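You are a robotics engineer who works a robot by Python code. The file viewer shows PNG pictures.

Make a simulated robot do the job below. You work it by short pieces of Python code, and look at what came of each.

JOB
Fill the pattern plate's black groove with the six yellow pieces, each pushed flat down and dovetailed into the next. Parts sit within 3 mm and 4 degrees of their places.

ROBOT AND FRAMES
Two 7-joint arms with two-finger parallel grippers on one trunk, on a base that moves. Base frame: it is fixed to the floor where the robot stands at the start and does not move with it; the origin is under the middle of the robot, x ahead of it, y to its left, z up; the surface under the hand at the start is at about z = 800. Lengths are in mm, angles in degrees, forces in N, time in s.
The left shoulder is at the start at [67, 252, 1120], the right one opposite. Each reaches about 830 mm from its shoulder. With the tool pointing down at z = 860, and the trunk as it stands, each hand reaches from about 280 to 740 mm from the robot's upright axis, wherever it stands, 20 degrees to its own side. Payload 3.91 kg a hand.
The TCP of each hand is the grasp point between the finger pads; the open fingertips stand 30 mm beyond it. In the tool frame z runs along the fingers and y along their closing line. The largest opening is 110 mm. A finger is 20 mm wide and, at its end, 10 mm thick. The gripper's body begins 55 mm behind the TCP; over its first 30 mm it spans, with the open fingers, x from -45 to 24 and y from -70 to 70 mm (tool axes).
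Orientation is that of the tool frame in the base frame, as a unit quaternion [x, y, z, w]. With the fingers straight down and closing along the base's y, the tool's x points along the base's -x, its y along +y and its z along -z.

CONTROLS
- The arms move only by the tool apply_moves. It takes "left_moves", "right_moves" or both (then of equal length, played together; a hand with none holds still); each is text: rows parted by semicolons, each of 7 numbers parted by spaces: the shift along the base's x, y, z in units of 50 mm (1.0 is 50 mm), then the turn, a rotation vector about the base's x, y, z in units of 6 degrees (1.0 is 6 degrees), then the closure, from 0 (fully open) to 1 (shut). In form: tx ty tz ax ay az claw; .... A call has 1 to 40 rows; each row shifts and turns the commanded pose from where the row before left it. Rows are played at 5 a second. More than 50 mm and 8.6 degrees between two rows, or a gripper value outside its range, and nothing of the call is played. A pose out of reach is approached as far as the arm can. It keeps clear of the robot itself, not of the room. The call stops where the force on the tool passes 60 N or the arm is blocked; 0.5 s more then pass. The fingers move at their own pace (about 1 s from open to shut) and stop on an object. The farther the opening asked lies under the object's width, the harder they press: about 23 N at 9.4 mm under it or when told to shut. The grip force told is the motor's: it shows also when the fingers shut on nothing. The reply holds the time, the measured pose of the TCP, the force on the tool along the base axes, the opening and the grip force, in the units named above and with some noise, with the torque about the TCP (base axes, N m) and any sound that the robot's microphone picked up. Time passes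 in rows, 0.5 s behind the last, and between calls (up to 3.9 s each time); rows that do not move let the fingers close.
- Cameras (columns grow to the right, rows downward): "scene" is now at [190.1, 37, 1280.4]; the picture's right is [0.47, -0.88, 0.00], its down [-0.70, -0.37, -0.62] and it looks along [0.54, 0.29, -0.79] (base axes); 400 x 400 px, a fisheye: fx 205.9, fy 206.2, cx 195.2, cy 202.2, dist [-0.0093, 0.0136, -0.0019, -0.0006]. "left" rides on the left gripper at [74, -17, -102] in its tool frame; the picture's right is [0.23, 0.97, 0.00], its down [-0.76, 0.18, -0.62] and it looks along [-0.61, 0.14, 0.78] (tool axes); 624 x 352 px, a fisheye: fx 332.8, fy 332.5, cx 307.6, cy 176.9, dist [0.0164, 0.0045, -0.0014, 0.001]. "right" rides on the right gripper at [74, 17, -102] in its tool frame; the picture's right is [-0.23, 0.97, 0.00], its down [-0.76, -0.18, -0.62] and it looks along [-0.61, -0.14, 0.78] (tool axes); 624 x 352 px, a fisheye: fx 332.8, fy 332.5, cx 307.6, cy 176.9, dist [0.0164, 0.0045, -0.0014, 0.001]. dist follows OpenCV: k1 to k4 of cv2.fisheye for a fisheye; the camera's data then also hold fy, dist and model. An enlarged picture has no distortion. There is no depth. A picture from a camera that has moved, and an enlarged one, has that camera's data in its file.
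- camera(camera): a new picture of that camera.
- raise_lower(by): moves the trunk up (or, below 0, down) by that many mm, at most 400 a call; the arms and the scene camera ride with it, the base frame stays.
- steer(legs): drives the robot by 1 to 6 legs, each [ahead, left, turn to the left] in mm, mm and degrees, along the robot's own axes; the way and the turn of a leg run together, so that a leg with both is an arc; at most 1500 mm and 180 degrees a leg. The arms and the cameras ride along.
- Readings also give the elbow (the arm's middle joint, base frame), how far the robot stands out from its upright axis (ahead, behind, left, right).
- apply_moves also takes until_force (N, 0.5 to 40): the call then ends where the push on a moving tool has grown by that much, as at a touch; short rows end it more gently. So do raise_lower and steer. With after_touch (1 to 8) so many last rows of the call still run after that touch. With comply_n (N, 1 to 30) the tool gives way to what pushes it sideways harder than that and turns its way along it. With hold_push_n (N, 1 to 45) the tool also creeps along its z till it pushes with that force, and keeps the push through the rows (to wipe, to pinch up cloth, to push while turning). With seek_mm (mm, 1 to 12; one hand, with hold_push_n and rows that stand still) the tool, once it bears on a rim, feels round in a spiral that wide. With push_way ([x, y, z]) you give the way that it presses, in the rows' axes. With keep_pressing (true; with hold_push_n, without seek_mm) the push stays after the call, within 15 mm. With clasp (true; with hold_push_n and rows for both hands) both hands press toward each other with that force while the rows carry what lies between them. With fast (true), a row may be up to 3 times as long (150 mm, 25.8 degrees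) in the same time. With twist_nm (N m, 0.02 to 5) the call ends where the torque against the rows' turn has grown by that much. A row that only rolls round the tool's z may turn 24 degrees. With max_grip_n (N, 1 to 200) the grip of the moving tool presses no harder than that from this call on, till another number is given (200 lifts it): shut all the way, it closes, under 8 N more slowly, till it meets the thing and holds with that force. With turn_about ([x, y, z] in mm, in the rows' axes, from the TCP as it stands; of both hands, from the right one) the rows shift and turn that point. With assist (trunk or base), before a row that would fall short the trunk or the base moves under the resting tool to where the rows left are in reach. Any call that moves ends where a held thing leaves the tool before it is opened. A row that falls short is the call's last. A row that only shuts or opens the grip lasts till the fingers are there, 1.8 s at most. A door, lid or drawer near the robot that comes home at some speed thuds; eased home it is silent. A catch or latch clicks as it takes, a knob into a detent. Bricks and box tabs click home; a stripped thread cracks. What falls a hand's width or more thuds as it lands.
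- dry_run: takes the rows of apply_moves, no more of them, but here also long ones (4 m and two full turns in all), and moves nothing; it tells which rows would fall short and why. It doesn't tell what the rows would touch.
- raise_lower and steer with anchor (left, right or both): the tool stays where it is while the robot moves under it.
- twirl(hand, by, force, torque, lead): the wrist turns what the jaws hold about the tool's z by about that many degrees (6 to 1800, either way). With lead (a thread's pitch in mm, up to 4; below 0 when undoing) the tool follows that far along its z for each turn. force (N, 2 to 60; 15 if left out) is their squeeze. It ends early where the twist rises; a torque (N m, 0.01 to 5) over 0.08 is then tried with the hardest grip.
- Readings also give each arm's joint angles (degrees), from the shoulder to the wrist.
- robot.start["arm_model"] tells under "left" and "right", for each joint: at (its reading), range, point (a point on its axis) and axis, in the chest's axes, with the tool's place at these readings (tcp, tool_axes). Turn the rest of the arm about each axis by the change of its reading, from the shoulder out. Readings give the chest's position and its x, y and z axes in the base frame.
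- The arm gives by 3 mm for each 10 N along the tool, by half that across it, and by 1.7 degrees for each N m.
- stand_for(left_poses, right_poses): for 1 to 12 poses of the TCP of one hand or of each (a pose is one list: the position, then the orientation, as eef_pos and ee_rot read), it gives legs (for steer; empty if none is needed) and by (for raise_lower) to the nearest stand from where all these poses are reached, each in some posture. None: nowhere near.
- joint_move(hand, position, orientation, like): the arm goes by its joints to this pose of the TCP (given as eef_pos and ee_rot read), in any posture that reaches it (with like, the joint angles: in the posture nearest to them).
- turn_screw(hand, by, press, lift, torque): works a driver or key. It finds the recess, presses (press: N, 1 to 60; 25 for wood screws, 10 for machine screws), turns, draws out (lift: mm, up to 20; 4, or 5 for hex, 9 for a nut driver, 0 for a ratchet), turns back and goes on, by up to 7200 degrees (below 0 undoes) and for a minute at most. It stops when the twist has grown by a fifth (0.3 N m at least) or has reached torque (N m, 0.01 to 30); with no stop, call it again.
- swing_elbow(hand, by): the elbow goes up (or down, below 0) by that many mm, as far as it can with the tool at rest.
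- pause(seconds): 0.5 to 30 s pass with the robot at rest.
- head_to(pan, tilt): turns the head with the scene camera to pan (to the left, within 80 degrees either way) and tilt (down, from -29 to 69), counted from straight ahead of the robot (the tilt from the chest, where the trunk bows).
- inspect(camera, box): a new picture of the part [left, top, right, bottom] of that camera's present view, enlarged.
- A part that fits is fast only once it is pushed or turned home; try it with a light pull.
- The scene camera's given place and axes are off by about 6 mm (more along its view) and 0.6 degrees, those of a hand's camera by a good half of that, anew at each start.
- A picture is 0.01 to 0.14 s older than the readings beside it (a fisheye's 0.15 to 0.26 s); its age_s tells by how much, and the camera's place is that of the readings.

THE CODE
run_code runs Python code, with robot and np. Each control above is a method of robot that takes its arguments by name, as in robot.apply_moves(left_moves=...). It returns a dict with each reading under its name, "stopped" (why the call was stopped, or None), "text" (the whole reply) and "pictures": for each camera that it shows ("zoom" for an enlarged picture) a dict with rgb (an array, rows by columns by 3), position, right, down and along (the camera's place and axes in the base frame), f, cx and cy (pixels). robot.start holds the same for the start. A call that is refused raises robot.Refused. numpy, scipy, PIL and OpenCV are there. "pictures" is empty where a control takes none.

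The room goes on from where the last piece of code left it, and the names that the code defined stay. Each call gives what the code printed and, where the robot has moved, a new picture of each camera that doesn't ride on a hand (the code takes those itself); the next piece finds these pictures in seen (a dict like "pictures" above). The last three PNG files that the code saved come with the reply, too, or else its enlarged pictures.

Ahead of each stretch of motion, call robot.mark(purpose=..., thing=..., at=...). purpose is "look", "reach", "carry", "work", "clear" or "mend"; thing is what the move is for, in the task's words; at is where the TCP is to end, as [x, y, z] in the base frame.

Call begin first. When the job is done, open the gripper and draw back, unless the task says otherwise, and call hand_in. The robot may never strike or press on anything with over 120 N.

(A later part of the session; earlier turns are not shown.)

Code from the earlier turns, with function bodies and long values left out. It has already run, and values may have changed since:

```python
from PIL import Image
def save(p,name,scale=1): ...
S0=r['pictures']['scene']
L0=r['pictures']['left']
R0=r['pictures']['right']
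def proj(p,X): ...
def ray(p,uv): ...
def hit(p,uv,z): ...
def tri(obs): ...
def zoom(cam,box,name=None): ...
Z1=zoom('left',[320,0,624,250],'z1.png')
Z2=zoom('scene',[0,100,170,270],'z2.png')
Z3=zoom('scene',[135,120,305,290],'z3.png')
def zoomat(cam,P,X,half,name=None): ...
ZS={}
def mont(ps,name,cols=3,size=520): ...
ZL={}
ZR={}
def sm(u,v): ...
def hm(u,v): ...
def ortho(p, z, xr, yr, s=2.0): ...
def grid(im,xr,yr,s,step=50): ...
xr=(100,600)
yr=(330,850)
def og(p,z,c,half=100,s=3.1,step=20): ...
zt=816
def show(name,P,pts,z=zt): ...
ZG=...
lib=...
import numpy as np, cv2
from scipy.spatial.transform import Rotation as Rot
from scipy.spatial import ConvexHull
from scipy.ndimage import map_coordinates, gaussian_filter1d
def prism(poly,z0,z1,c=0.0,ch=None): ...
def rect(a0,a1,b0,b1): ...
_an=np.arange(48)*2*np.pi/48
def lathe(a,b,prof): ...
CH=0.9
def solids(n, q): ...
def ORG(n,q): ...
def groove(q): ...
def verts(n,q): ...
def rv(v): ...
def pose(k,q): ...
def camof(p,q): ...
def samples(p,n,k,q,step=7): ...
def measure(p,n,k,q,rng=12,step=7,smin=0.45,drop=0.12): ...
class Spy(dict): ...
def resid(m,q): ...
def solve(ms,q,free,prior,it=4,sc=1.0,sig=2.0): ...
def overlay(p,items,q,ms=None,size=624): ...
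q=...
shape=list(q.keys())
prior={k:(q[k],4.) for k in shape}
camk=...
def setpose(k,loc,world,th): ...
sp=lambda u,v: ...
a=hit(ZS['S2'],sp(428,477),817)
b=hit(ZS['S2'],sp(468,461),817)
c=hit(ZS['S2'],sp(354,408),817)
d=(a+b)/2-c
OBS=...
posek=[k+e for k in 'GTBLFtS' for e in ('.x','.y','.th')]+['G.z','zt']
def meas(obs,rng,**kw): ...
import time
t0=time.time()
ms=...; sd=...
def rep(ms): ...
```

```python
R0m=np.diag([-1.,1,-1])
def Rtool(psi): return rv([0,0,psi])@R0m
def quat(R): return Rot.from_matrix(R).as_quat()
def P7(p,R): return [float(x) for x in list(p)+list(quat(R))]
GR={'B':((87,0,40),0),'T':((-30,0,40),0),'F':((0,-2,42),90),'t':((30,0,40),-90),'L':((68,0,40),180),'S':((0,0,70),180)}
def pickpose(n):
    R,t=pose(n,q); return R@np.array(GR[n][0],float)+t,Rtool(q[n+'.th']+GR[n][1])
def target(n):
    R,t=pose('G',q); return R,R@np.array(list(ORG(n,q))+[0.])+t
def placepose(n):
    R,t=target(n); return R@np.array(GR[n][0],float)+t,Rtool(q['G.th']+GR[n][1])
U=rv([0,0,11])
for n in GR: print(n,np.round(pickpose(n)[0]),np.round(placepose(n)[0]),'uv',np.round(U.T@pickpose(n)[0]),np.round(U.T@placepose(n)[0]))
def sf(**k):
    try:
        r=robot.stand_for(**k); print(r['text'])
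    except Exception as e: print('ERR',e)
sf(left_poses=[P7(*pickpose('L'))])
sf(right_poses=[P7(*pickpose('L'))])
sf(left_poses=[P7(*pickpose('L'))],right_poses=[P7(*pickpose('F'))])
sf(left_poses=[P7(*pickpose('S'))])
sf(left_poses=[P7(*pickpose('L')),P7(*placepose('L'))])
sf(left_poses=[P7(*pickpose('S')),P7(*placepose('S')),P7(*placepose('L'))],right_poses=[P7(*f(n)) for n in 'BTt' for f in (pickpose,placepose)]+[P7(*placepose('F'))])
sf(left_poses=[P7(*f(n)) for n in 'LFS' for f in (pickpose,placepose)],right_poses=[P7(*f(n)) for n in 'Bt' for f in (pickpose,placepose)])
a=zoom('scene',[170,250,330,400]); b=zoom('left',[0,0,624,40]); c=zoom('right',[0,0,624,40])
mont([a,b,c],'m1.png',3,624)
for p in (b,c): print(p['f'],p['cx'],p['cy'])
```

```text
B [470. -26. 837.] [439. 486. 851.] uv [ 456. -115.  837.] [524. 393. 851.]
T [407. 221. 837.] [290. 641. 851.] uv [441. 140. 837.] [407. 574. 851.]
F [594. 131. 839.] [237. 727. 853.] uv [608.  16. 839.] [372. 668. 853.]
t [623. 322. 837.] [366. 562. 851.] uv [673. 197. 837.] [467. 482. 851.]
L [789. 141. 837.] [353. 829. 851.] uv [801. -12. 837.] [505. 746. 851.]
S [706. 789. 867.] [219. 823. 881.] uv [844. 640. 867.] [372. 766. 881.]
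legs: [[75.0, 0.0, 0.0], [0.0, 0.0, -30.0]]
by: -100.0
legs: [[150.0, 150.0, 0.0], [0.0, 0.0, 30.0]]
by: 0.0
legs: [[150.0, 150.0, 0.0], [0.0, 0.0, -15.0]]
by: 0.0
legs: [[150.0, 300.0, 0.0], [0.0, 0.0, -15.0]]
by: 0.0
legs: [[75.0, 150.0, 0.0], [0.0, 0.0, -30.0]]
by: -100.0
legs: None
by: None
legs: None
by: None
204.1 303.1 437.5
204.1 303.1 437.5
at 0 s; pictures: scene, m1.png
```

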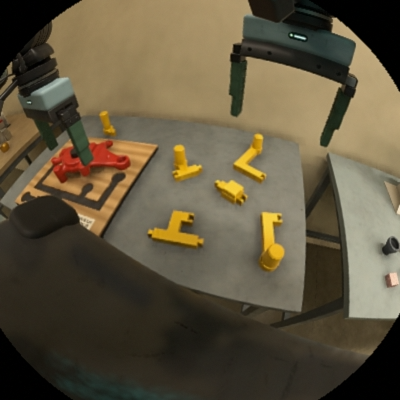

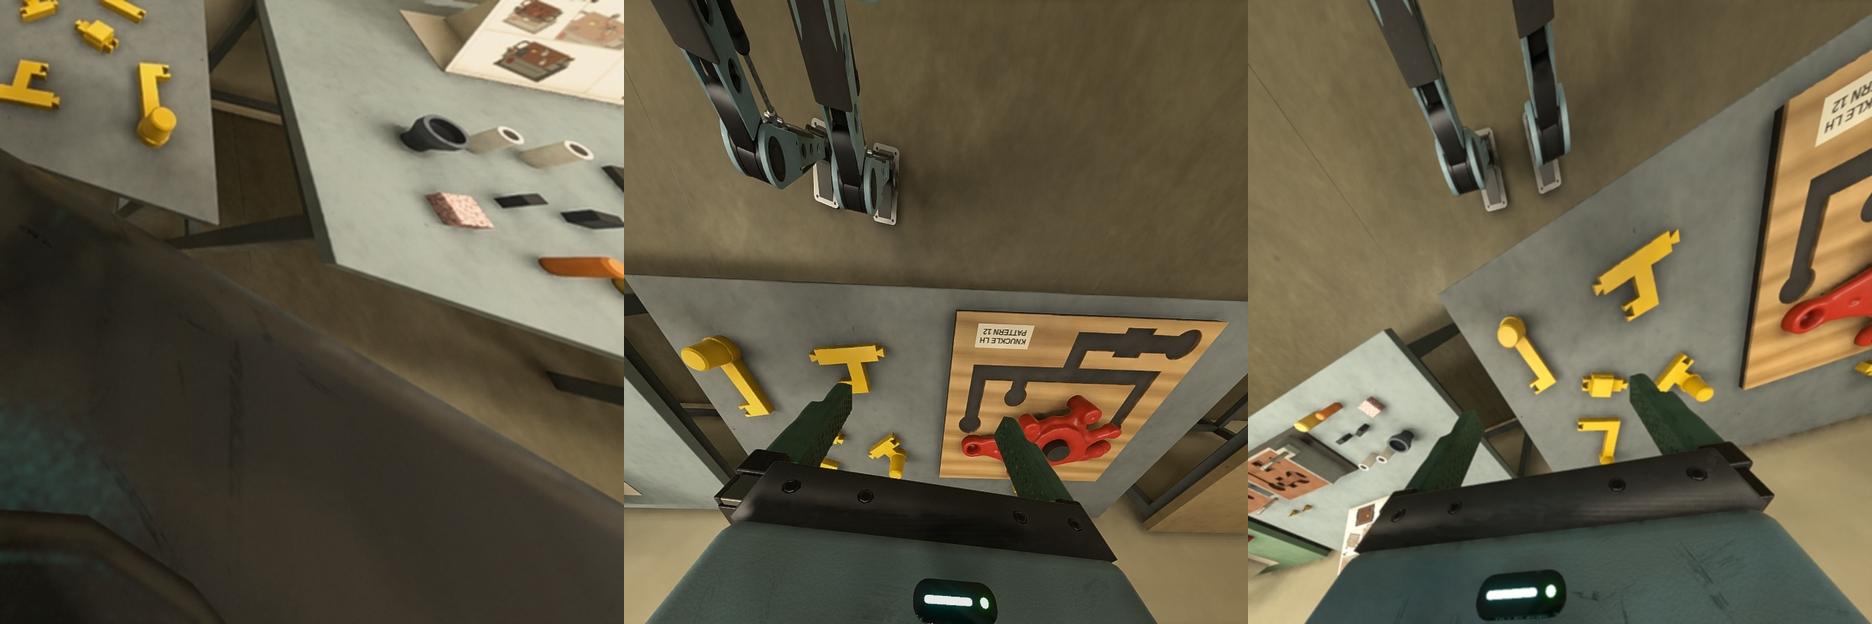

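```python
print(tri([(b,(226,217)),(c,(299,160))]),tri([(b,(151,187)),(c,(217,194))]),tri([(b,(261,224)),(c,(302,192))]))
FA=zoom('left',[140,80,220,160]); FB=zoom('left',[395,130,475,210])
mont([FA,FB],'m1.png',2,936)
for i in range(3):
    r=robot.camera(camera='left'); print({k:v for k,v in r.items() if k not in('pictures','text')},r['pictures']['left']['position'])
p0=np.array(robot.start['left_eef_pos']); Rs=Rot.from_quat(robot.start['left_ee_rot']).as_matrix()
for P,s in ((FA,-55),(FB,55)):
    print([np.round(proj(P,p0+Rs@np.array([x,s,30]))*1.5) for x in (10,-10)])
```

```text
(array([151.14511116, 104.55642782, 468.68740504]), [array([-2.2, -6.1]), array([2.8, 5.6])]) (array([ 123.80575387, -145.76089266,  332.40852064]), [array([-4.6, -8.2]), array([4.5, 5.8])]) (array([102.58602721, 117.09890722,   2.07118761]), [array([-0.3, -1.3]), array([0.6, 1.2])])
{'stopped': None, 'taken': ''} [ 228.9  328.8 1229.7]
{'stopped': None, 'taken': ''} [ 228.9  328.8 1229.7]
{'stopped': None, 'taken': ''} [ 228.9  328.8 1229.7]
[array([634., 207.]), array([631., 605.])]
[array([375., 167.]), array([189., 505.])]
at 0 s; pictures: m1.png
```

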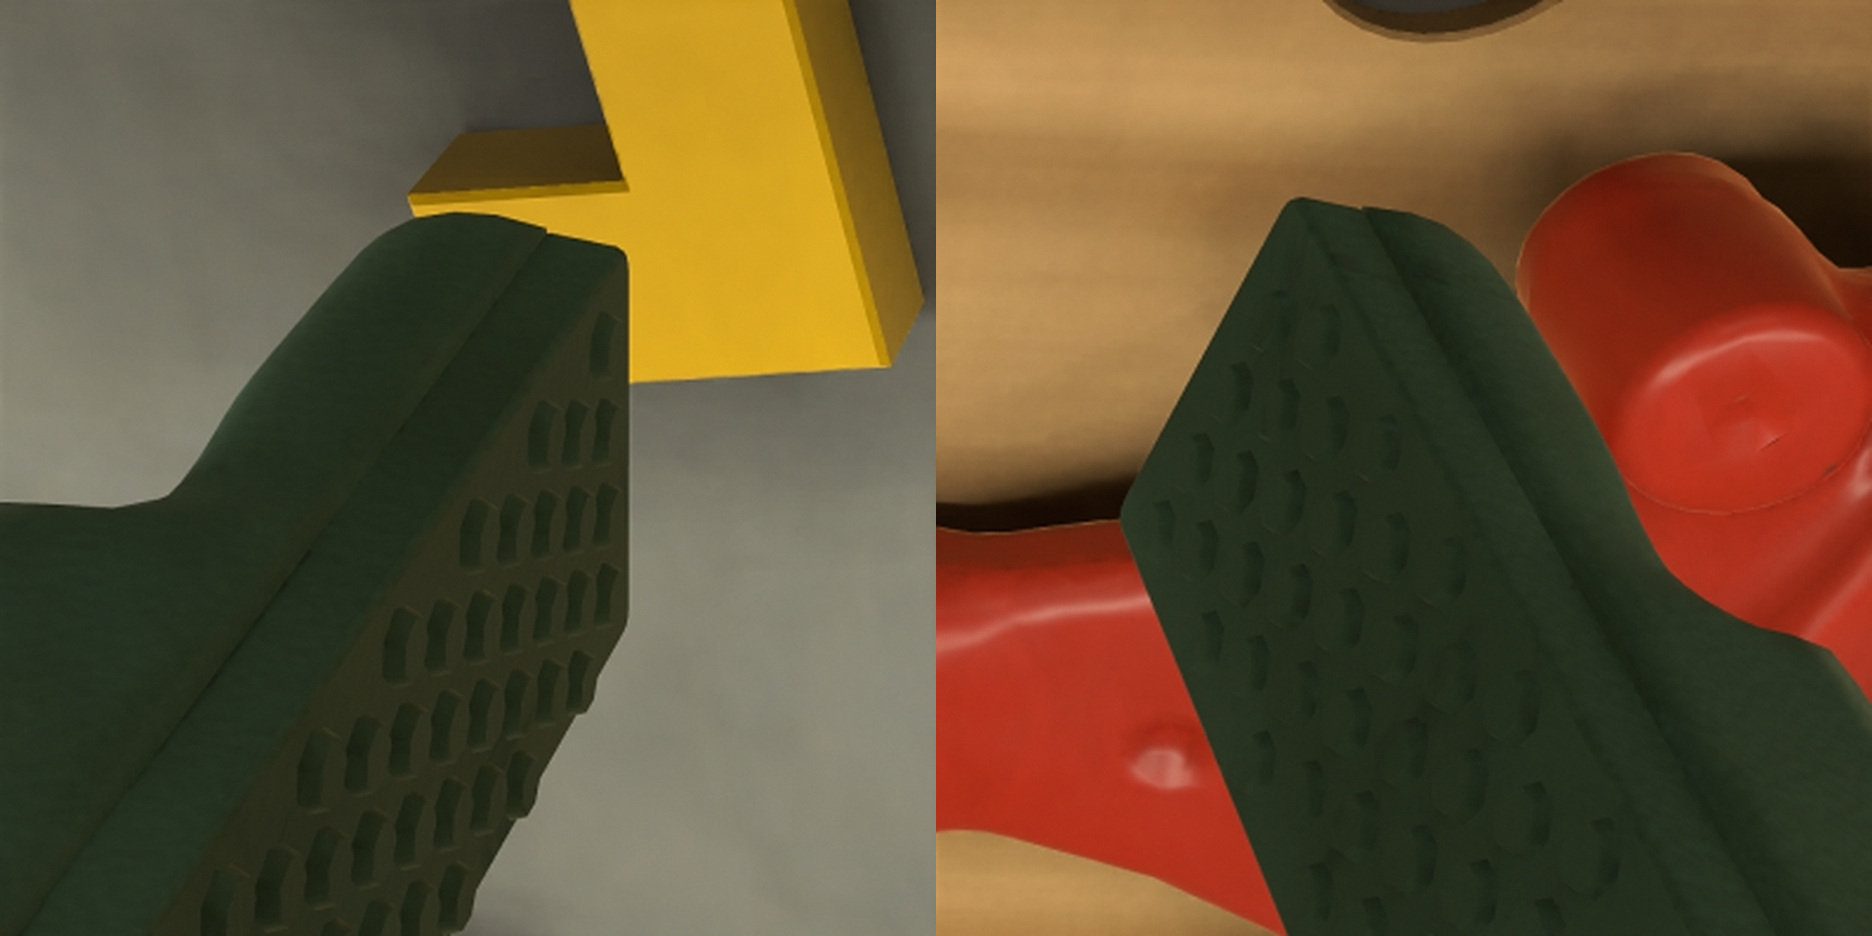

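```python
from scipy.optimize import least_squares
for P in (FA,FB): P['cam']='left';P['shot']='l0'
def fres(x):
    qq=dict(q)
    for i in range(3): qq[f'left.t{i}']=x[i]
    out=[]
    for P,s,obs in ((FA,-55,[(630,248),(629,625)]),(FB,55,[(358,194),(183,515)])):
        for xx,o in zip((x[3],-x[3]),obs): out+=list(proj(camof(P,qq),p0+Rs@np.array([xx,s,30]))*1.5-np.array(o))
    return out
s_=least_squares(fres,[0,0,0,10]); print(s_.x,np.round(s_.fun,1))
for i in range(3): prior[f'left.t{i}']=(s_.x[i],0.7)
sd=solve(ms,q,posek+camk+shape,prior,4,.8)
print(', '.join('%s %.2f(%.2f)'%(k,q[k],sd[k]) for k in posek+camk+['w','H','g','D']))
MS=list(ms)
ST=dict(robot.start)
def cur(h='left'): return np.array(ST[h+'_eef_pos'],float),Rot.from_quat(ST[h+'_ee_rot']).as_matrix()
def psi_of(R): return np.degrees(np.arctan2(-R[1,0],-R[0,0]))
def upd(r,pr=True):
    global ST
    ST=r
    if pr:
        p,R=cur(); print('t',r['clock'],'stop',r['stopped'],'pos',p,'psi %.2f'%psi_of(R),'tilt',np.round(np.degrees(R[:2,2]),2),'F',r['left_force'],'M',r['left_moment'],'gap',r['left_finger_gap'],r['left_finger_force'],'J',r['left_joint angles'])
    return r
def fmt(rows): return '; '.join(' '.join('%.5f'%v for v in r) for r in rows)
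def path(pts,R0,R1,turn,c0,c1,vmax=42,wmax=8.2,rs=(0,1),cs=(0,1),blend=60,nmin=2):
    # polyline with rounded corners; turn = intended yaw change (deg); rs = part of the way in which the hand turns
    pts=[np.array(p,float) for p in pts]; C=[pts[0]]
    for i in range(1,len(pts)-1):
        a,b,c=pts[i-1:i+2]; la=np.linalg.norm(a-b); lc=np.linalg.norm(c-b)
        s=b+(a-b)/la*min(blend,la*.5); e=b+(c-b)/lc*min(blend*1.5,lc*.5)
        C+=[(1-t)**2*s+2*t*(1-t)*b+t*t*e for t in np.linspace(0,1,20)]
    C=np.array(C+[pts[-1]]); L=np.r_[0,np.cumsum(np.linalg.norm(np.diff(C,axis=0),axis=1)+1e-9)]
    s=np.linspace(0,1,600); X=np.stack([np.interp(s*L[-1],L,C[:,k]) for k in range(3)],1)
    ramp=lambda r:np.clip((s-r[0])/(r[1]-r[0]),0,1)
    f=ramp(rs); f=0.6*f+0.4*(3*f*f-2*f**3)
    rest=Rot.from_matrix(R1@(rv([0,0,turn])@R0).T).as_rotvec(degrees=True)
    ang=abs(turn+rest[2])+np.linalg.norm(rest[:2])
    dt=np.maximum(np.linalg.norm(np.diff(X,axis=0),axis=1)/vmax,np.diff(f)*ang/wmax)+1e-9; T=np.r_[0,np.cumsum(dt)]
    n=max(nmin,int(np.ceil(T[-1]+2.0))); v=np.minimum(1,np.minimum(np.arange(1,n+1),np.arange(n,0,-1))/3.)
    sk=np.interp(np.r_[0,np.cumsum(v)]/v.sum()*T[-1],T,s)
    Xk=np.stack([np.interp(sk,s,X[:,k]) for k in range(3)],1); fk=np.interp(sk,s,f); ck=c0+(c1-c0)*np.interp(sk,s,ramp(cs))
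    Rk=[rv(rest*x)@rv([0,0,turn*x])@R0 for x in fk]
    return [list((Xk[i+1]-Xk[i])/50)+list(Rot.from_matrix(Rk[i+1]@Rk[i].T).as_rotvec(degrees=True)/6)+[ck[i+1]] for i in range(n)]
claw=lambda gap:1-gap/110
GR['T']=((-31,0,40),180)
pg,Rg=pickpose('T'); p,R=cur(); pr_,Rr=cur('right')
rowsR=path([pr_,[400,-160,1170],[300,-340,1130]],Rr,Rtool(0),0,0,0)
rowsL=path([p,pg+[0,0,130],pg+[0,0,48]],R,Rg,17,0,claw(56),nmin=len(rowsR))
print(len(rowsL),len(rowsR),pg)
print(robot.dry_run(left_moves=fmt(rowsL),right_moves=fmt(rowsR))['text'])
```

```text
[ 0.98782831 -0.47779227 -0.65133609  9.5678827 ] [ 1.  -2.5  0.1 -2.9 -0.4  2.8 -0.7  2.9]
G.x 319.77(1.39), G.y 647.35(2.01), G.th 10.97(0.18), T.x 378.16(1.12), T.y 212.67(0.99), T.th 196.89(0.19), B.x 550.98(2.07), B.y 5.80(2.00), B.th 201.15(0.19), L.x 722.40(2.76), L.y 154.78(1.85), L.th -11.54(0.19), F.x 593.51(2.13), F.y 129.33(1.62), F.th 165.72(0.21), t.x 604.89(2.11), t.y 299.00(1.36), t.th 51.28(0.22), S.x 706.74(3.13), S.y 789.15(3.44), S.th -14.38(1.35), G.z 811.09(2.33), zt 796.97(2.38), scene.t0 2.90(1.47), scene.r0 0.14(0.06), scene.t1 2.95(1.23), scene.r1 -0.80(0.12), scene.t2 -5.40(1.17), scene.r2 0.49(0.14), left.t0 1.06(0.68), left.r0 0.19(0.06), left.t1 -0.54(0.67), left.r1 -0.23(0.12), left.t2 -0.80(0.67), left.r2 0.06(0.14), right.t0 1.42(1.55), right.r0 -0.11(0.09), right.t1 1.11(1.44), right.r1 -0.15(0.14), right.t2 2.68(0.93), right.r2 -0.11(0.14), w 14.66(0.09), H 22.89(0.21), g 1.05(0.06), D 7.38(0.26)
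12 12 [407.8236669  221.67407046 836.96731973]
every row is in reach
at 0 s; pictures: scene
```

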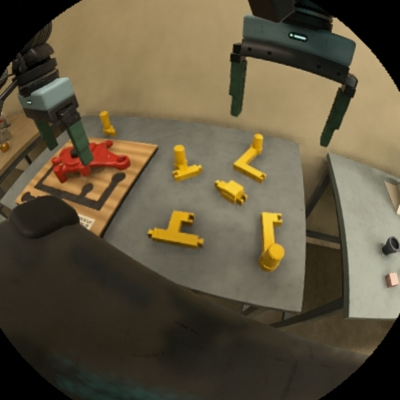

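```python
NAME={'T':'yellow branched runner piece','t':'yellow middle riser piece','B':'yellow right corner piece','L':'yellow left corner piece','F':'yellow block piece','S':'yellow tall sprue piece'}
def mark(pu,n,at): robot.mark(purpose=pu,thing=NAME.get(n,n),at=[float(round(x,1)) for x in at])
mark('reach','T',pg)
upd(robot.apply_moves(left_moves=fmt(rowsL),right_moves=fmt(rowsR)))
print(ST['text']); print(ST['pictures'].keys())
shotk=[]; NS=[0]
def snap(cam='left',boxes=None):
    NS[0]+=1; s=cam[0]+str(NS[0])
    for i in range(3):
        q[f'{s}.t{i}']=0;q[f'{s}.r{i}']=0;prior[f'{s}.t{i}']=(0,.25);prior[f'{s}.r{i}']=(0,.06); shotk.extend([f'{s}.t{i}',f'{s}.r{i}'])
    out=[]
    for b in boxes:
        p=zoom(cam,b); p['cam']=cam;p['shot']=s;p['tcp']=cur(); out.append(p)
    return out
PP=snap('left',[[170,0,440,270],[60,0,560,300]])
mont([overlay(p,[('T','T')],q,size=800) for p in PP],'m1.png',2,800)
p,R=cur(); print(R.T@(PP[0]['position']-p), Rs.T@(L0['position']-p0))
```

```text
t 3.1 stop None pos [404.8 219.6 883.2] psi 17.02 tilt [-0.02  0.11] F [-0.1, -0.5, 0.0] M [-0.01, -0.01, 0.0] gap 55.3 0.1 J [-32.0, 136.5, 45.1, 126.4, -85.4, 59.2, -89.8]
clock: 3.1
left_eef_pos: [404.8, 219.6, 883.2]
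left_ee_rot: [-0.148, 0.989, 0.001, 0.0]
left_force: [-0.1, -0.5, 0.0]
left_moment: [-0.01, -0.01, 0.0]
left_finger_gap: 55.3
left_finger_force: 0.1
left_joint angles: [-32.0, 136.5, 45.1, 126.4, -85.4, 59.2, -89.8]
left_elbow: [298.8, 465.7, 1228.2]
right_eef_pos: [298.9, -338.4, 1129.5]
right_ee_rot: [0.0, 1.0, -0.001, 0.001]
right_force: [0.4, 0.3, -0.2]
right_moment: [0.0, 0.03, 0.01]
right_finger_gap: 110.0
right_finger_force: 0.0
right_joint angles: [145.4, 76.9, -75.1, 131.8, -55.3, 114.9, -116.4]
right_elbow: [157.9, -566.8, 1173.5]
left joints allow a turn about the tool's z of: [80.0, -260.0]
right joints allow a turn about the tool's z of: [290.0, -50.0]
trunk travel left (down, up): [-384.0, 130.0]
robot x, y, heading: [2.4, 1.1, -0.2]
stands out: [453.0, 297.0, 543.0, 639.0]
chest position: [49.9, 1.4, 1128.2]
chest axes: [[0.8809, 0.0, -0.4733], [0.0, 1.0, 0.0], [0.4733, 0.0, 0.8809]]
head pan, tilt: [28.0, 52.0]
dict_keys([])
[  73.93928318  -15.9537234  -101.35364381] [ 75.1020496  -19.6        -99.05040205]
at 3 s; pictures: scene, m1.png
```

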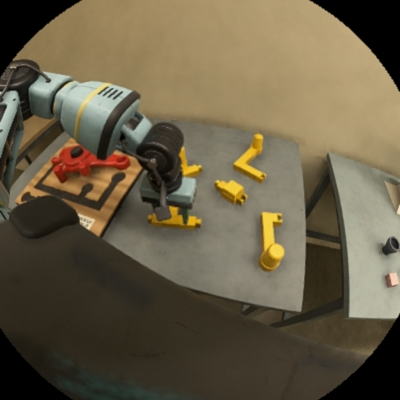

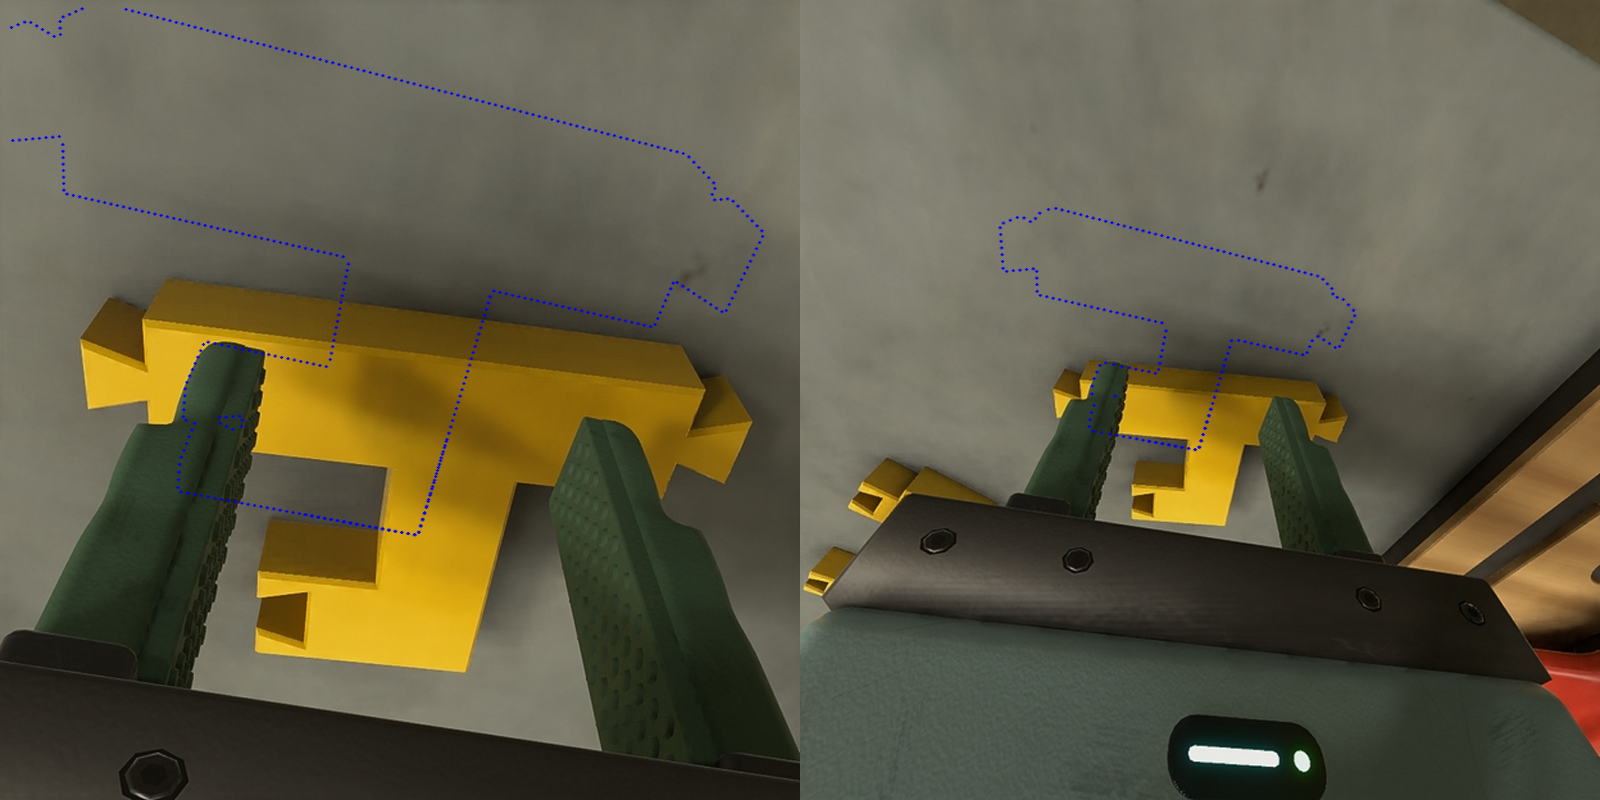

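```python
for P in PP: print({k:v for k,v in P.items() if k not in('rgb','tcp')})
r=robot.camera(camera='left'); P=r['pictures']['left']; print({k:v for k,v in P.items() if k!='rgb'}); print(r['text'])
print(R.T@np.array([P['right'],P['down'],P['along']]).T)
print({k:q[k] for k in q if k.startswith('l') or k.startswith('T.')})
P['cam']='left';P['shot']='l1'
Pz=zoom('left',[170,0,440,270]);Pz['cam']='left';Pz['shot']='l1'; print({k:v for k,v in Pz.items() if k!='rgb'})
Image.fromarray(overlay(P,[('T','T')],q,size=1248)).save('m1.png')
Image.fromarray(overlay(Pz,[('T','T')],q,size=800)).save('m2.png')
```

```text
{'position': array([338.8, 182.5, 984.5]), 'right': array([-5.016e-01,  8.651e-01, -5.000e-04]), 'down': array([0.6764, 0.3925, 0.6232]), 'along': array([ 0.5394,  0.3122, -0.7821]), 'f': 658.2, 'cx': 318.6, 'cy': 416.8, 'age_s': 0.167, 'cam': 'left', 'shot': 'l1'}
{'position': array([338.7, 182.5, 984.5]), 'right': array([-5.015e-01,  8.651e-01, -5.000e-04]), 'down': array([0.6764, 0.3924, 0.6232]), 'along': array([ 0.5394,  0.3122, -0.7821]), 'f': 299.8, 'cx': 307.2, 'cy': 350.5, 'age_s': 0.167, 'cam': 'left', 'shot': 'l1'}
{'position': array([338.7, 182.5, 984.5]), 'right': array([-5.015e-01,  8.651e-01, -5.000e-04]), 'down': array([0.6764, 0.3924, 0.6232]), 'along': array([ 0.5394,  0.3122, -0.7821]), 'f': 332.8, 'cx': 307.6, 'cy': 176.9, 'fy': 332.5, 'dist': array([ 0.0164,  0.0045, -0.0014,  0.001 ]), 'model': 'fisheye', 'age_s': 0.167}
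taken
[[ 0.22628476 -0.76182326 -0.60693138]
 [ 0.97400726  0.17843517  0.13907391]
 [ 0.00235956 -0.62262282  0.78255629]]
{'left.t0': np.float64(1.0601842599341684), 'left.r0': np.float64(0.19495845584869573), 'left.t1': np.float64(-0.5364474393263904), 'left.r1': np.float64(-0.2270501650813832), 'left.t2': np.float64(-0.7952509149949892), 'left.r2': np.float64(0.06204941518512364), 'T.x': np.float64(378.1611524696705), 'T.y': np.float64(212.66656040450695), 'T.th': np.float64(196.89177521779132), 'l1.t0': 0, 'l1.r0': 0, 'l1.t1': 0, 'l1.r1': 0, 'l1.t2': 0, 'l1.r2': 0}
{'position': array([338.7, 182.5, 984.5]), 'right': array([-5.015e-01,  8.651e-01, -5.000e-04]), 'down': array([0.6764, 0.3924, 0.6232]), 'along': array([ 0.5394,  0.3122, -0.7821]), 'f': 658.2, 'cx': 318.6, 'cy': 416.8, 'age_s': 0.167, 'cam': 'left', 'shot': 'l1'}
at 3 s; pictures: m1.png, m2.png
```

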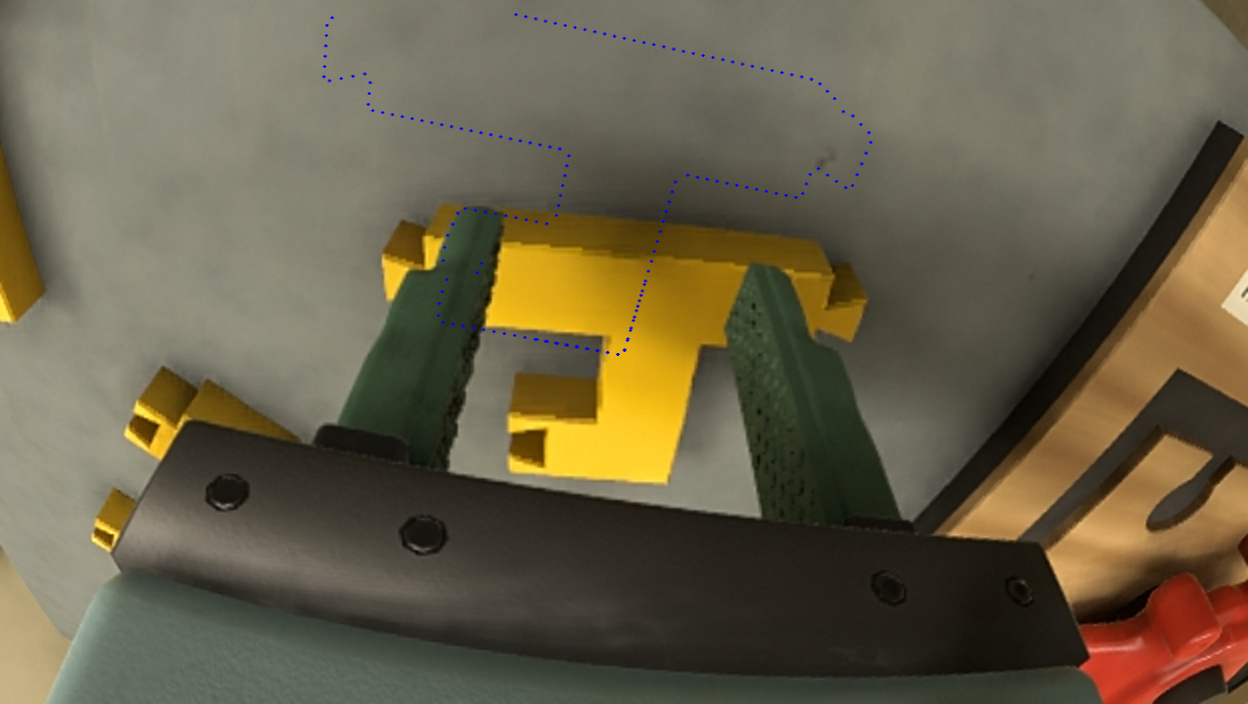

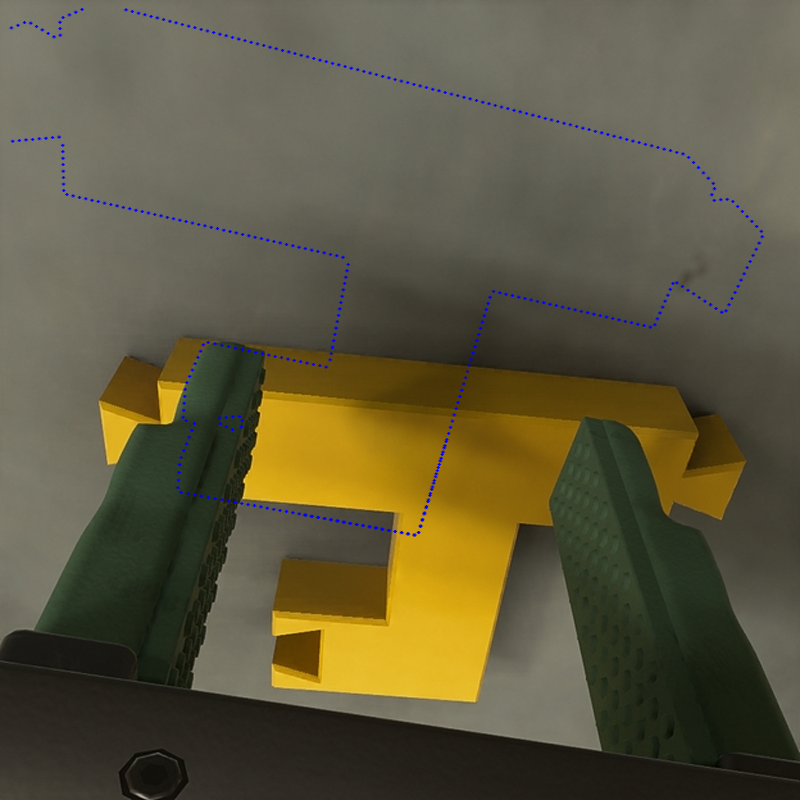

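```python
PP=snap('left',[[170,0,440,270],[180,60,440,260]])
r=robot.camera(camera='scene'); P=r['pictures']['scene']
Sz=zoom('scene',[135,120,305,290]); Sz['cam']='scene'; Sz['shot']='sx'
Sz2=zoom('scene',[0,100,170,270]); Sz2['cam']='scene'; Sz2['shot']='sx'
mont([Pz,PP[0],overlay(Sz,[(n,n) for n in 'TBFLt'],q,size=800),overlay(Sz2,[(n,n) for n in 'GS'],q,size=800)],'m1.png',2,800)
print(PP[0]['position'],Sz['position'],Sz['along'])
```

```text
[338.7 182.5 984.5] [ 190.2   37.  1280.3] [ 0.5437  0.2893 -0.7878]
at 3 s; pictures: m1.png
```

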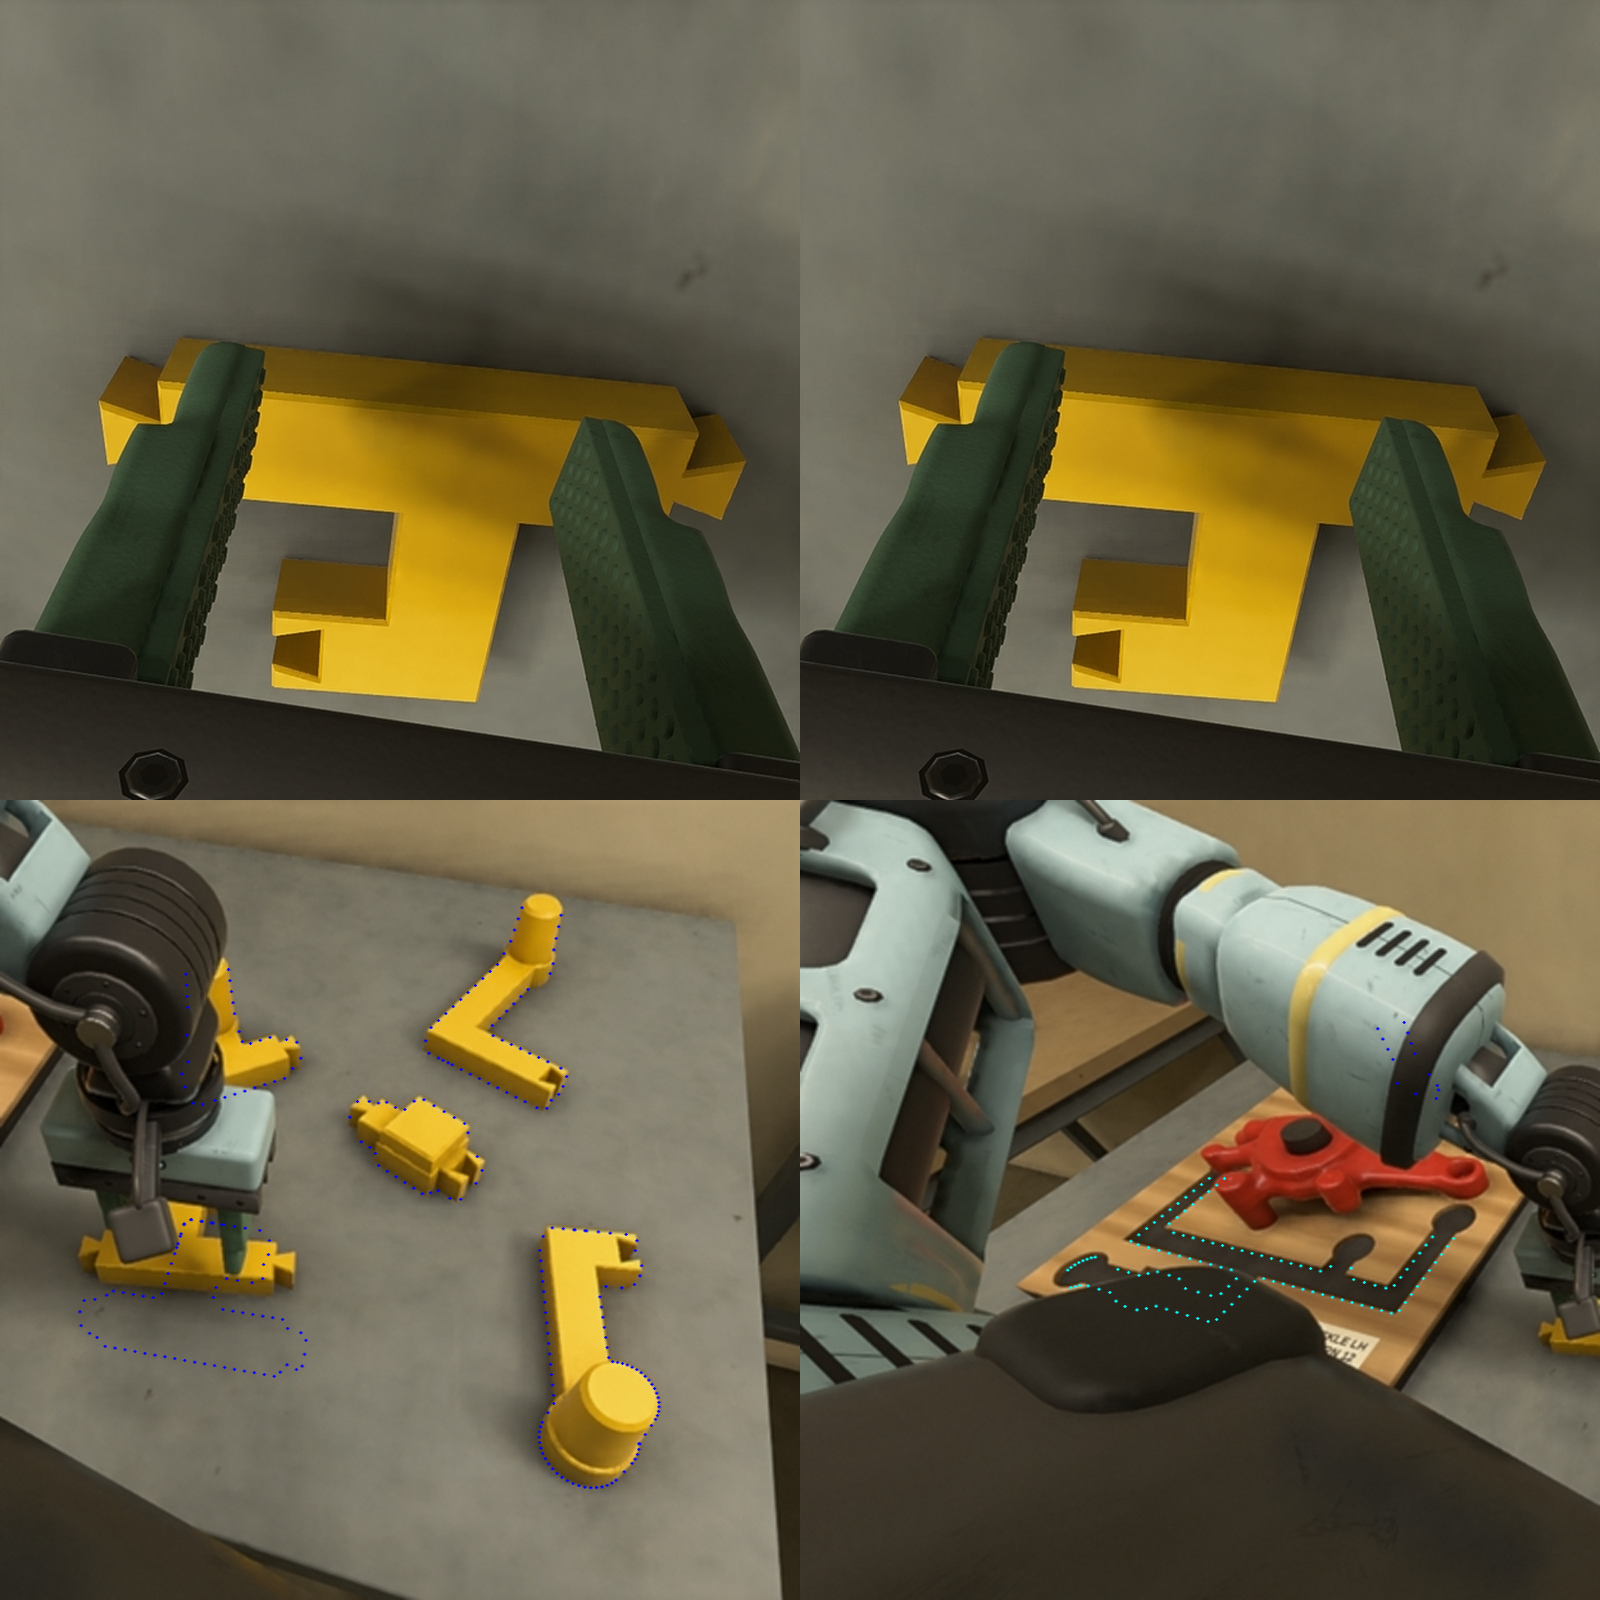

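```python
RCT=Rs.T@np.array([L0['right'],L0['down'],L0['along']]).T
RCT2=R.T@np.array([PP[0]['right'],PP[0]['down'],PP[0]['along']]).T
RCT=Rot.from_matrix([RCT,RCT2]).mean().as_matrix()
CT=Rs.T@(L0['position']-p0)+RCT@s_.x[:3]; print('cam in tool',CT)
Rr0=Rot.from_quat(robot.start['right_ee_rot']).as_matrix(); print(Rr0.T@(R0['position']-np.array(robot.start['right_eef_pos'])))
Rn=robot.camera(camera='right')['pictures']['right']; print(cur('right')[1].T@(Rn['position']-cur('right')[0]))
for i in range(3): prior[f'left.t{i}']=(0,2.5)
a=hit(camof(PP[0],q),(159*.78,385*.78),820); b=hit(camof(PP[0],q),(697*.78,435*.78),820); d=a-b
setpose('T2',(14.7,70),a,np.degrees(np.arctan2(d[1],d[0]))-90+360); posek+=['T2.x','T2.y','T2.th']
sh=PP[0]['shot']
def more(sh,cam,boxes):
    out=[]
    for b in boxes:
        p=zoom(cam,b); p['cam']=cam;p['shot']=sh; out.append(p)
    return out
PG=more(sh,'left',[[500,160,624,284],[40,150,160,290]])
SS=snap('scene',[[142,180,208,246],[40,150,130,240]])
obs=[(PP[0],'T','T2'),(PP[1],'T','T2'),(SS[0],'T','T2'),(PG[0],'G','G'),(SS[1],'G','G'),(PG[1],'F','F')]
for rng,sc in ((20,6),(10,3)):
    ms=meas(obs[:2],rng); solve(ms,q,['T2.x','T2.y','T2.th'],prior,3,sc)
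for rng,sc in ((12,4),(8,2),(4,.8)):
    ms=meas(obs,rng); sd=solve(MS+ms,q,posek+camk+shape+shotk,prior,3,sc)
rep(ms)
print(', '.join('%s %.2f(%.2f)'%(k,q[k],sd[k]) for k in posek+camk+['w','H','g','D']+shotk))
mont([overlay(p,[(n,k)],q,ms) for p,n,k in obs],'m1.png',3,624)
```

```text
cam in tool [ 76.0853576  -18.81482192 -99.26236828]
[  72.7          17.2969652  -101.53479697]
[  71.9988194    18.0988194  -100.68059764]
l2 T2 212 / 246 med 0.22 | l2 T2 234 / 272 med 0.24 | s3 T2 15 / 161 med 1.61 | l2 G 216 / 245 med 0.14 | s3 G 184 / 248 med 0.39 | l2 F 88 / 171 med 0.18 | 
G.x 316.98(1.24), G.y 640.64(1.32), G.th 11.02(0.13), T.x 374.84(1.26), T.y 211.67(1.30), T.th 196.95(0.14), B.x 545.29(1.49), B.y 8.13(1.35), B.th 201.22(0.15), L.x 713.93(1.36), L.y 155.04(1.27), L.th -11.50(0.16), F.x 587.04(1.33), F.y 129.84(1.25), F.th 165.77(0.17), t.x 598.11(1.21), t.y 297.06(1.17), t.th 51.30(0.18), S.x 698.25(1.81), S.y 780.58(1.79), S.th -14.47(1.33), G.z 817.05(1.72), zt 803.22(1.71), T2.x 423.69(1.20), T2.y 244.79(1.29), T2.th 203.73(0.15), scene.t0 1.91(1.68), scene.r0 0.14(0.06), scene.t1 3.12(1.54), scene.r1 -0.88(0.09), scene.t2 -4.40(1.60), scene.r2 0.46(0.11), left.t0 -1.70(1.39), left.r0 0.26(0.05), left.t1 -1.34(1.46), left.r1 -0.15(0.08), left.t2 -2.09(1.45), left.r2 0.05(0.11), right.t0 1.97(1.44), right.r0 -0.05(0.09), right.t1 -1.42(1.59), right.r1 -0.11(0.12), right.t2 1.55(1.58), right.r2 -0.15(0.12), w 14.42(0.04), H 22.69(0.13), g 1.07(0.05), D 7.20(0.16), l1.t0 0.00(0.25), l1.r0 0.00(0.06), l1.t1 0.00(0.25), l1.r1 0.00(0.06), l1.t2 0.00(0.25), l1.r2 0.00(0.06), l2.t0 0.06(0.24), l2.r0 0.01(0.04), l2.t1 -0.08(0.24), l2.r1 0.02(0.04), l2.t2 -0.02(0.24), l2.r2 -0.02(0.03), s3.t0 -0.03(0.24), s3.r0 -0.02(0.03), s3.t1 -0.03(0.24), s3.r1 0.04(0.05), s3.t2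 -0.06(0.24), s3.r2 0.01(0.04)
at 3 s; pictures: m1.png
```

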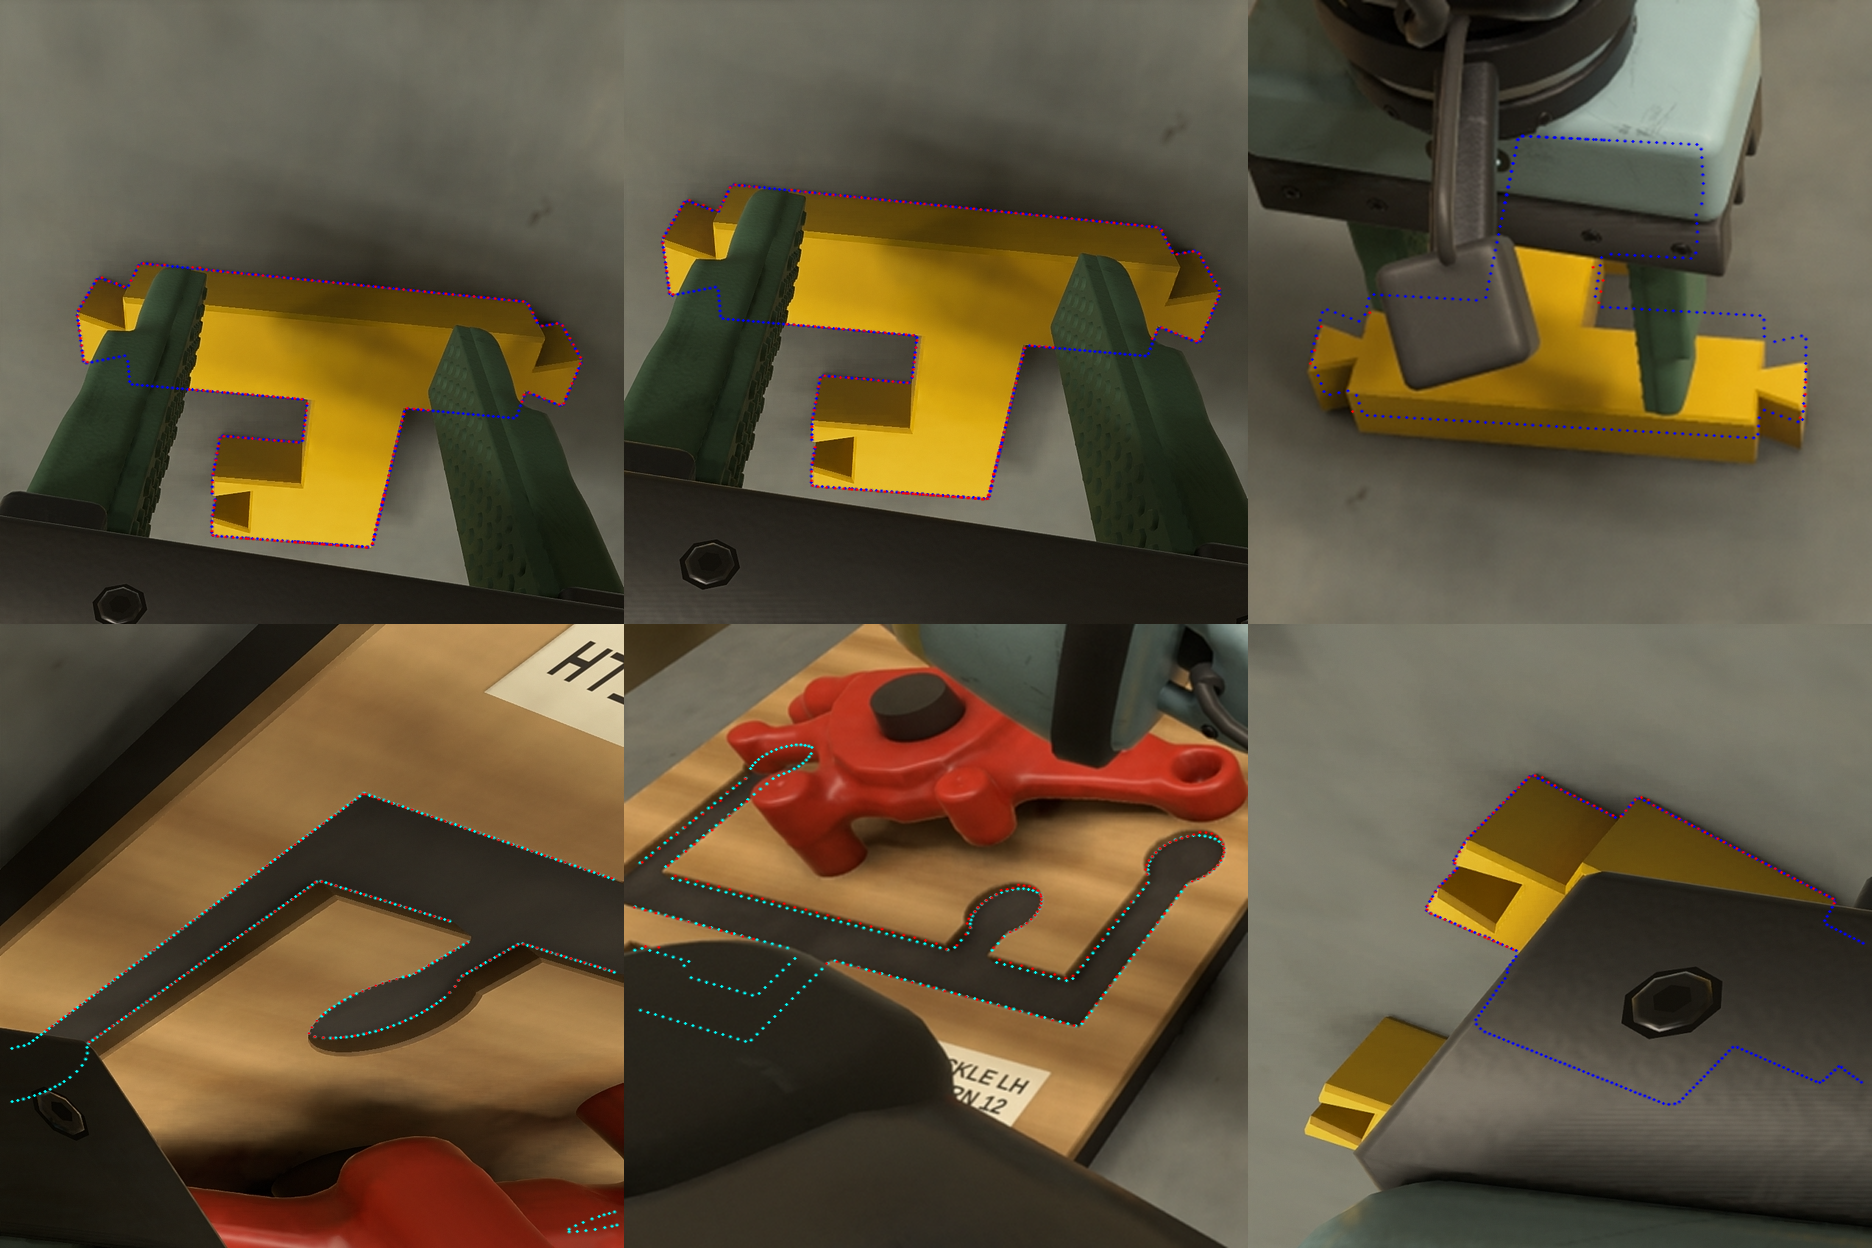

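```python
MS+=[m for m in ms if m['k']!='T2']
upd(robot.pause(seconds=0.5))
PP=snap('left',[[170,0,440,270],[180,60,440,260]]); print(PP[0]['position'])
SS=snap('scene',[[142,180,208,246]])
mont([overlay(p,[('T','T2')],q) for p in (PP[1],SS[0])],'m1.png',2,624)
```

```text
t 3.8 stop None pos [404.7 219.6 883.3] psi 17.02 tilt [-0.02  0.11] F [0.2, 0.9, -0.3] M [0.04, -0.03, 0.0] gap 55.3 0.0 J [-32.0, 136.6, 45.1, 126.4, -85.4, 59.2, -89.9]
[338.7 182.5 984.5]
at 4 s; pictures: scene, m1.png
```

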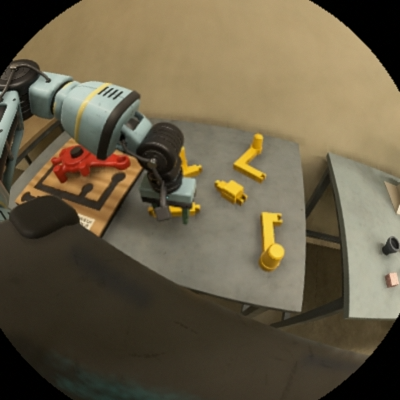

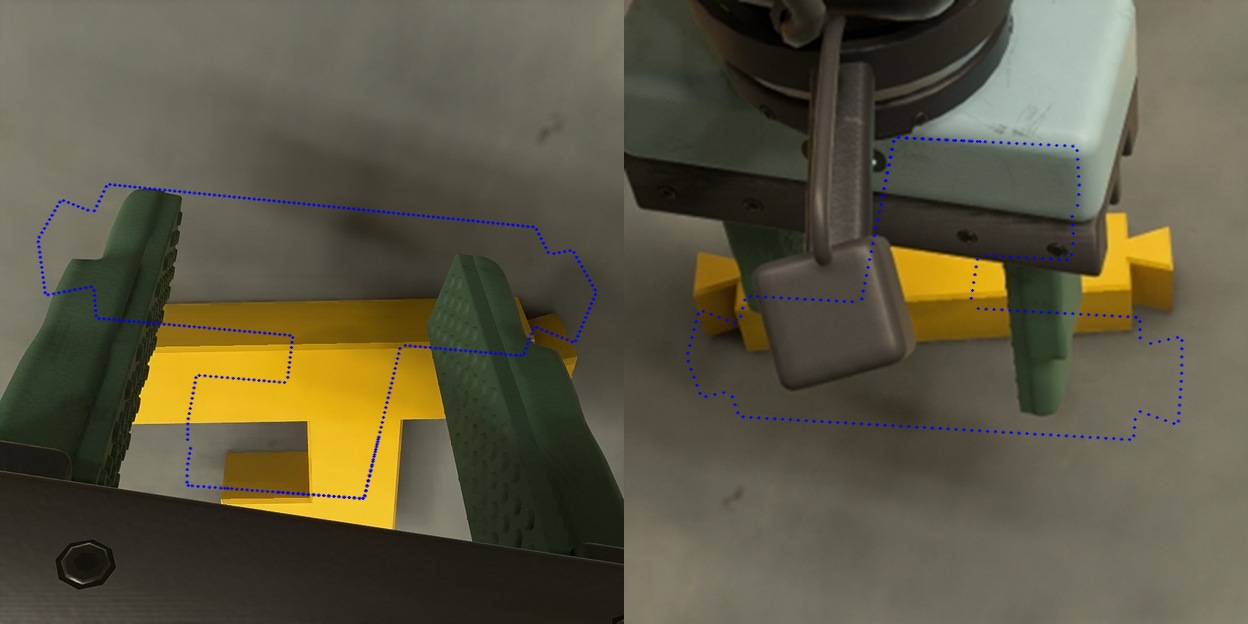

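```python
C=camof(PP[1],q)
a=hit(C,(307,421),825.5); b=hit(C,(140,424),825.5); d=b-a
setpose('T2',(-14.4,14.4),a,np.degrees(np.arctan2(d[1],d[0]))-90+360)
def fitpose(obs,k,sched=((20,6),(10,3),(4,.8)),ext=('.x','.y','.th'),**kw):
    for rng,sc in sched:
        ms=meas(obs,rng,**kw); solve(ms,q,[k+e for e in ext],prior,3,sc)
    return ms
def pp(k): return np.round([q[k+e] for e in ('.x','.y','.th')],2)
ms=fitpose([(p,'T','T2') for p in PP],'T2'); rep(ms); print(pp('T2'))
ms=fitpose([(SS[0],'T','T2')],'T2'); rep(ms); print(pp('T2'))
PP2=snap('left',[[170,0,440,270],[180,60,440,260]])
ms=fitpose([(p,'T','T2') for p in PP2],'T2'); rep(ms); print(pp('T2'))
```

```text
l4 T2 115 / 217 med 0.11 | l4 T2 131 / 244 med 0.13 | 
[449.35 260.55 211.43]
s5 T2 50 / 156 med 0.11 | 
[449.25 261.1  211.34]
l6 T2 115 / 217 med 0.10 | l6 T2 131 / 244 med 0.13 | 
[449.35 260.55 211.43]
at 4 s; pictures: 070_zoom.png, 071_zoom.png
```

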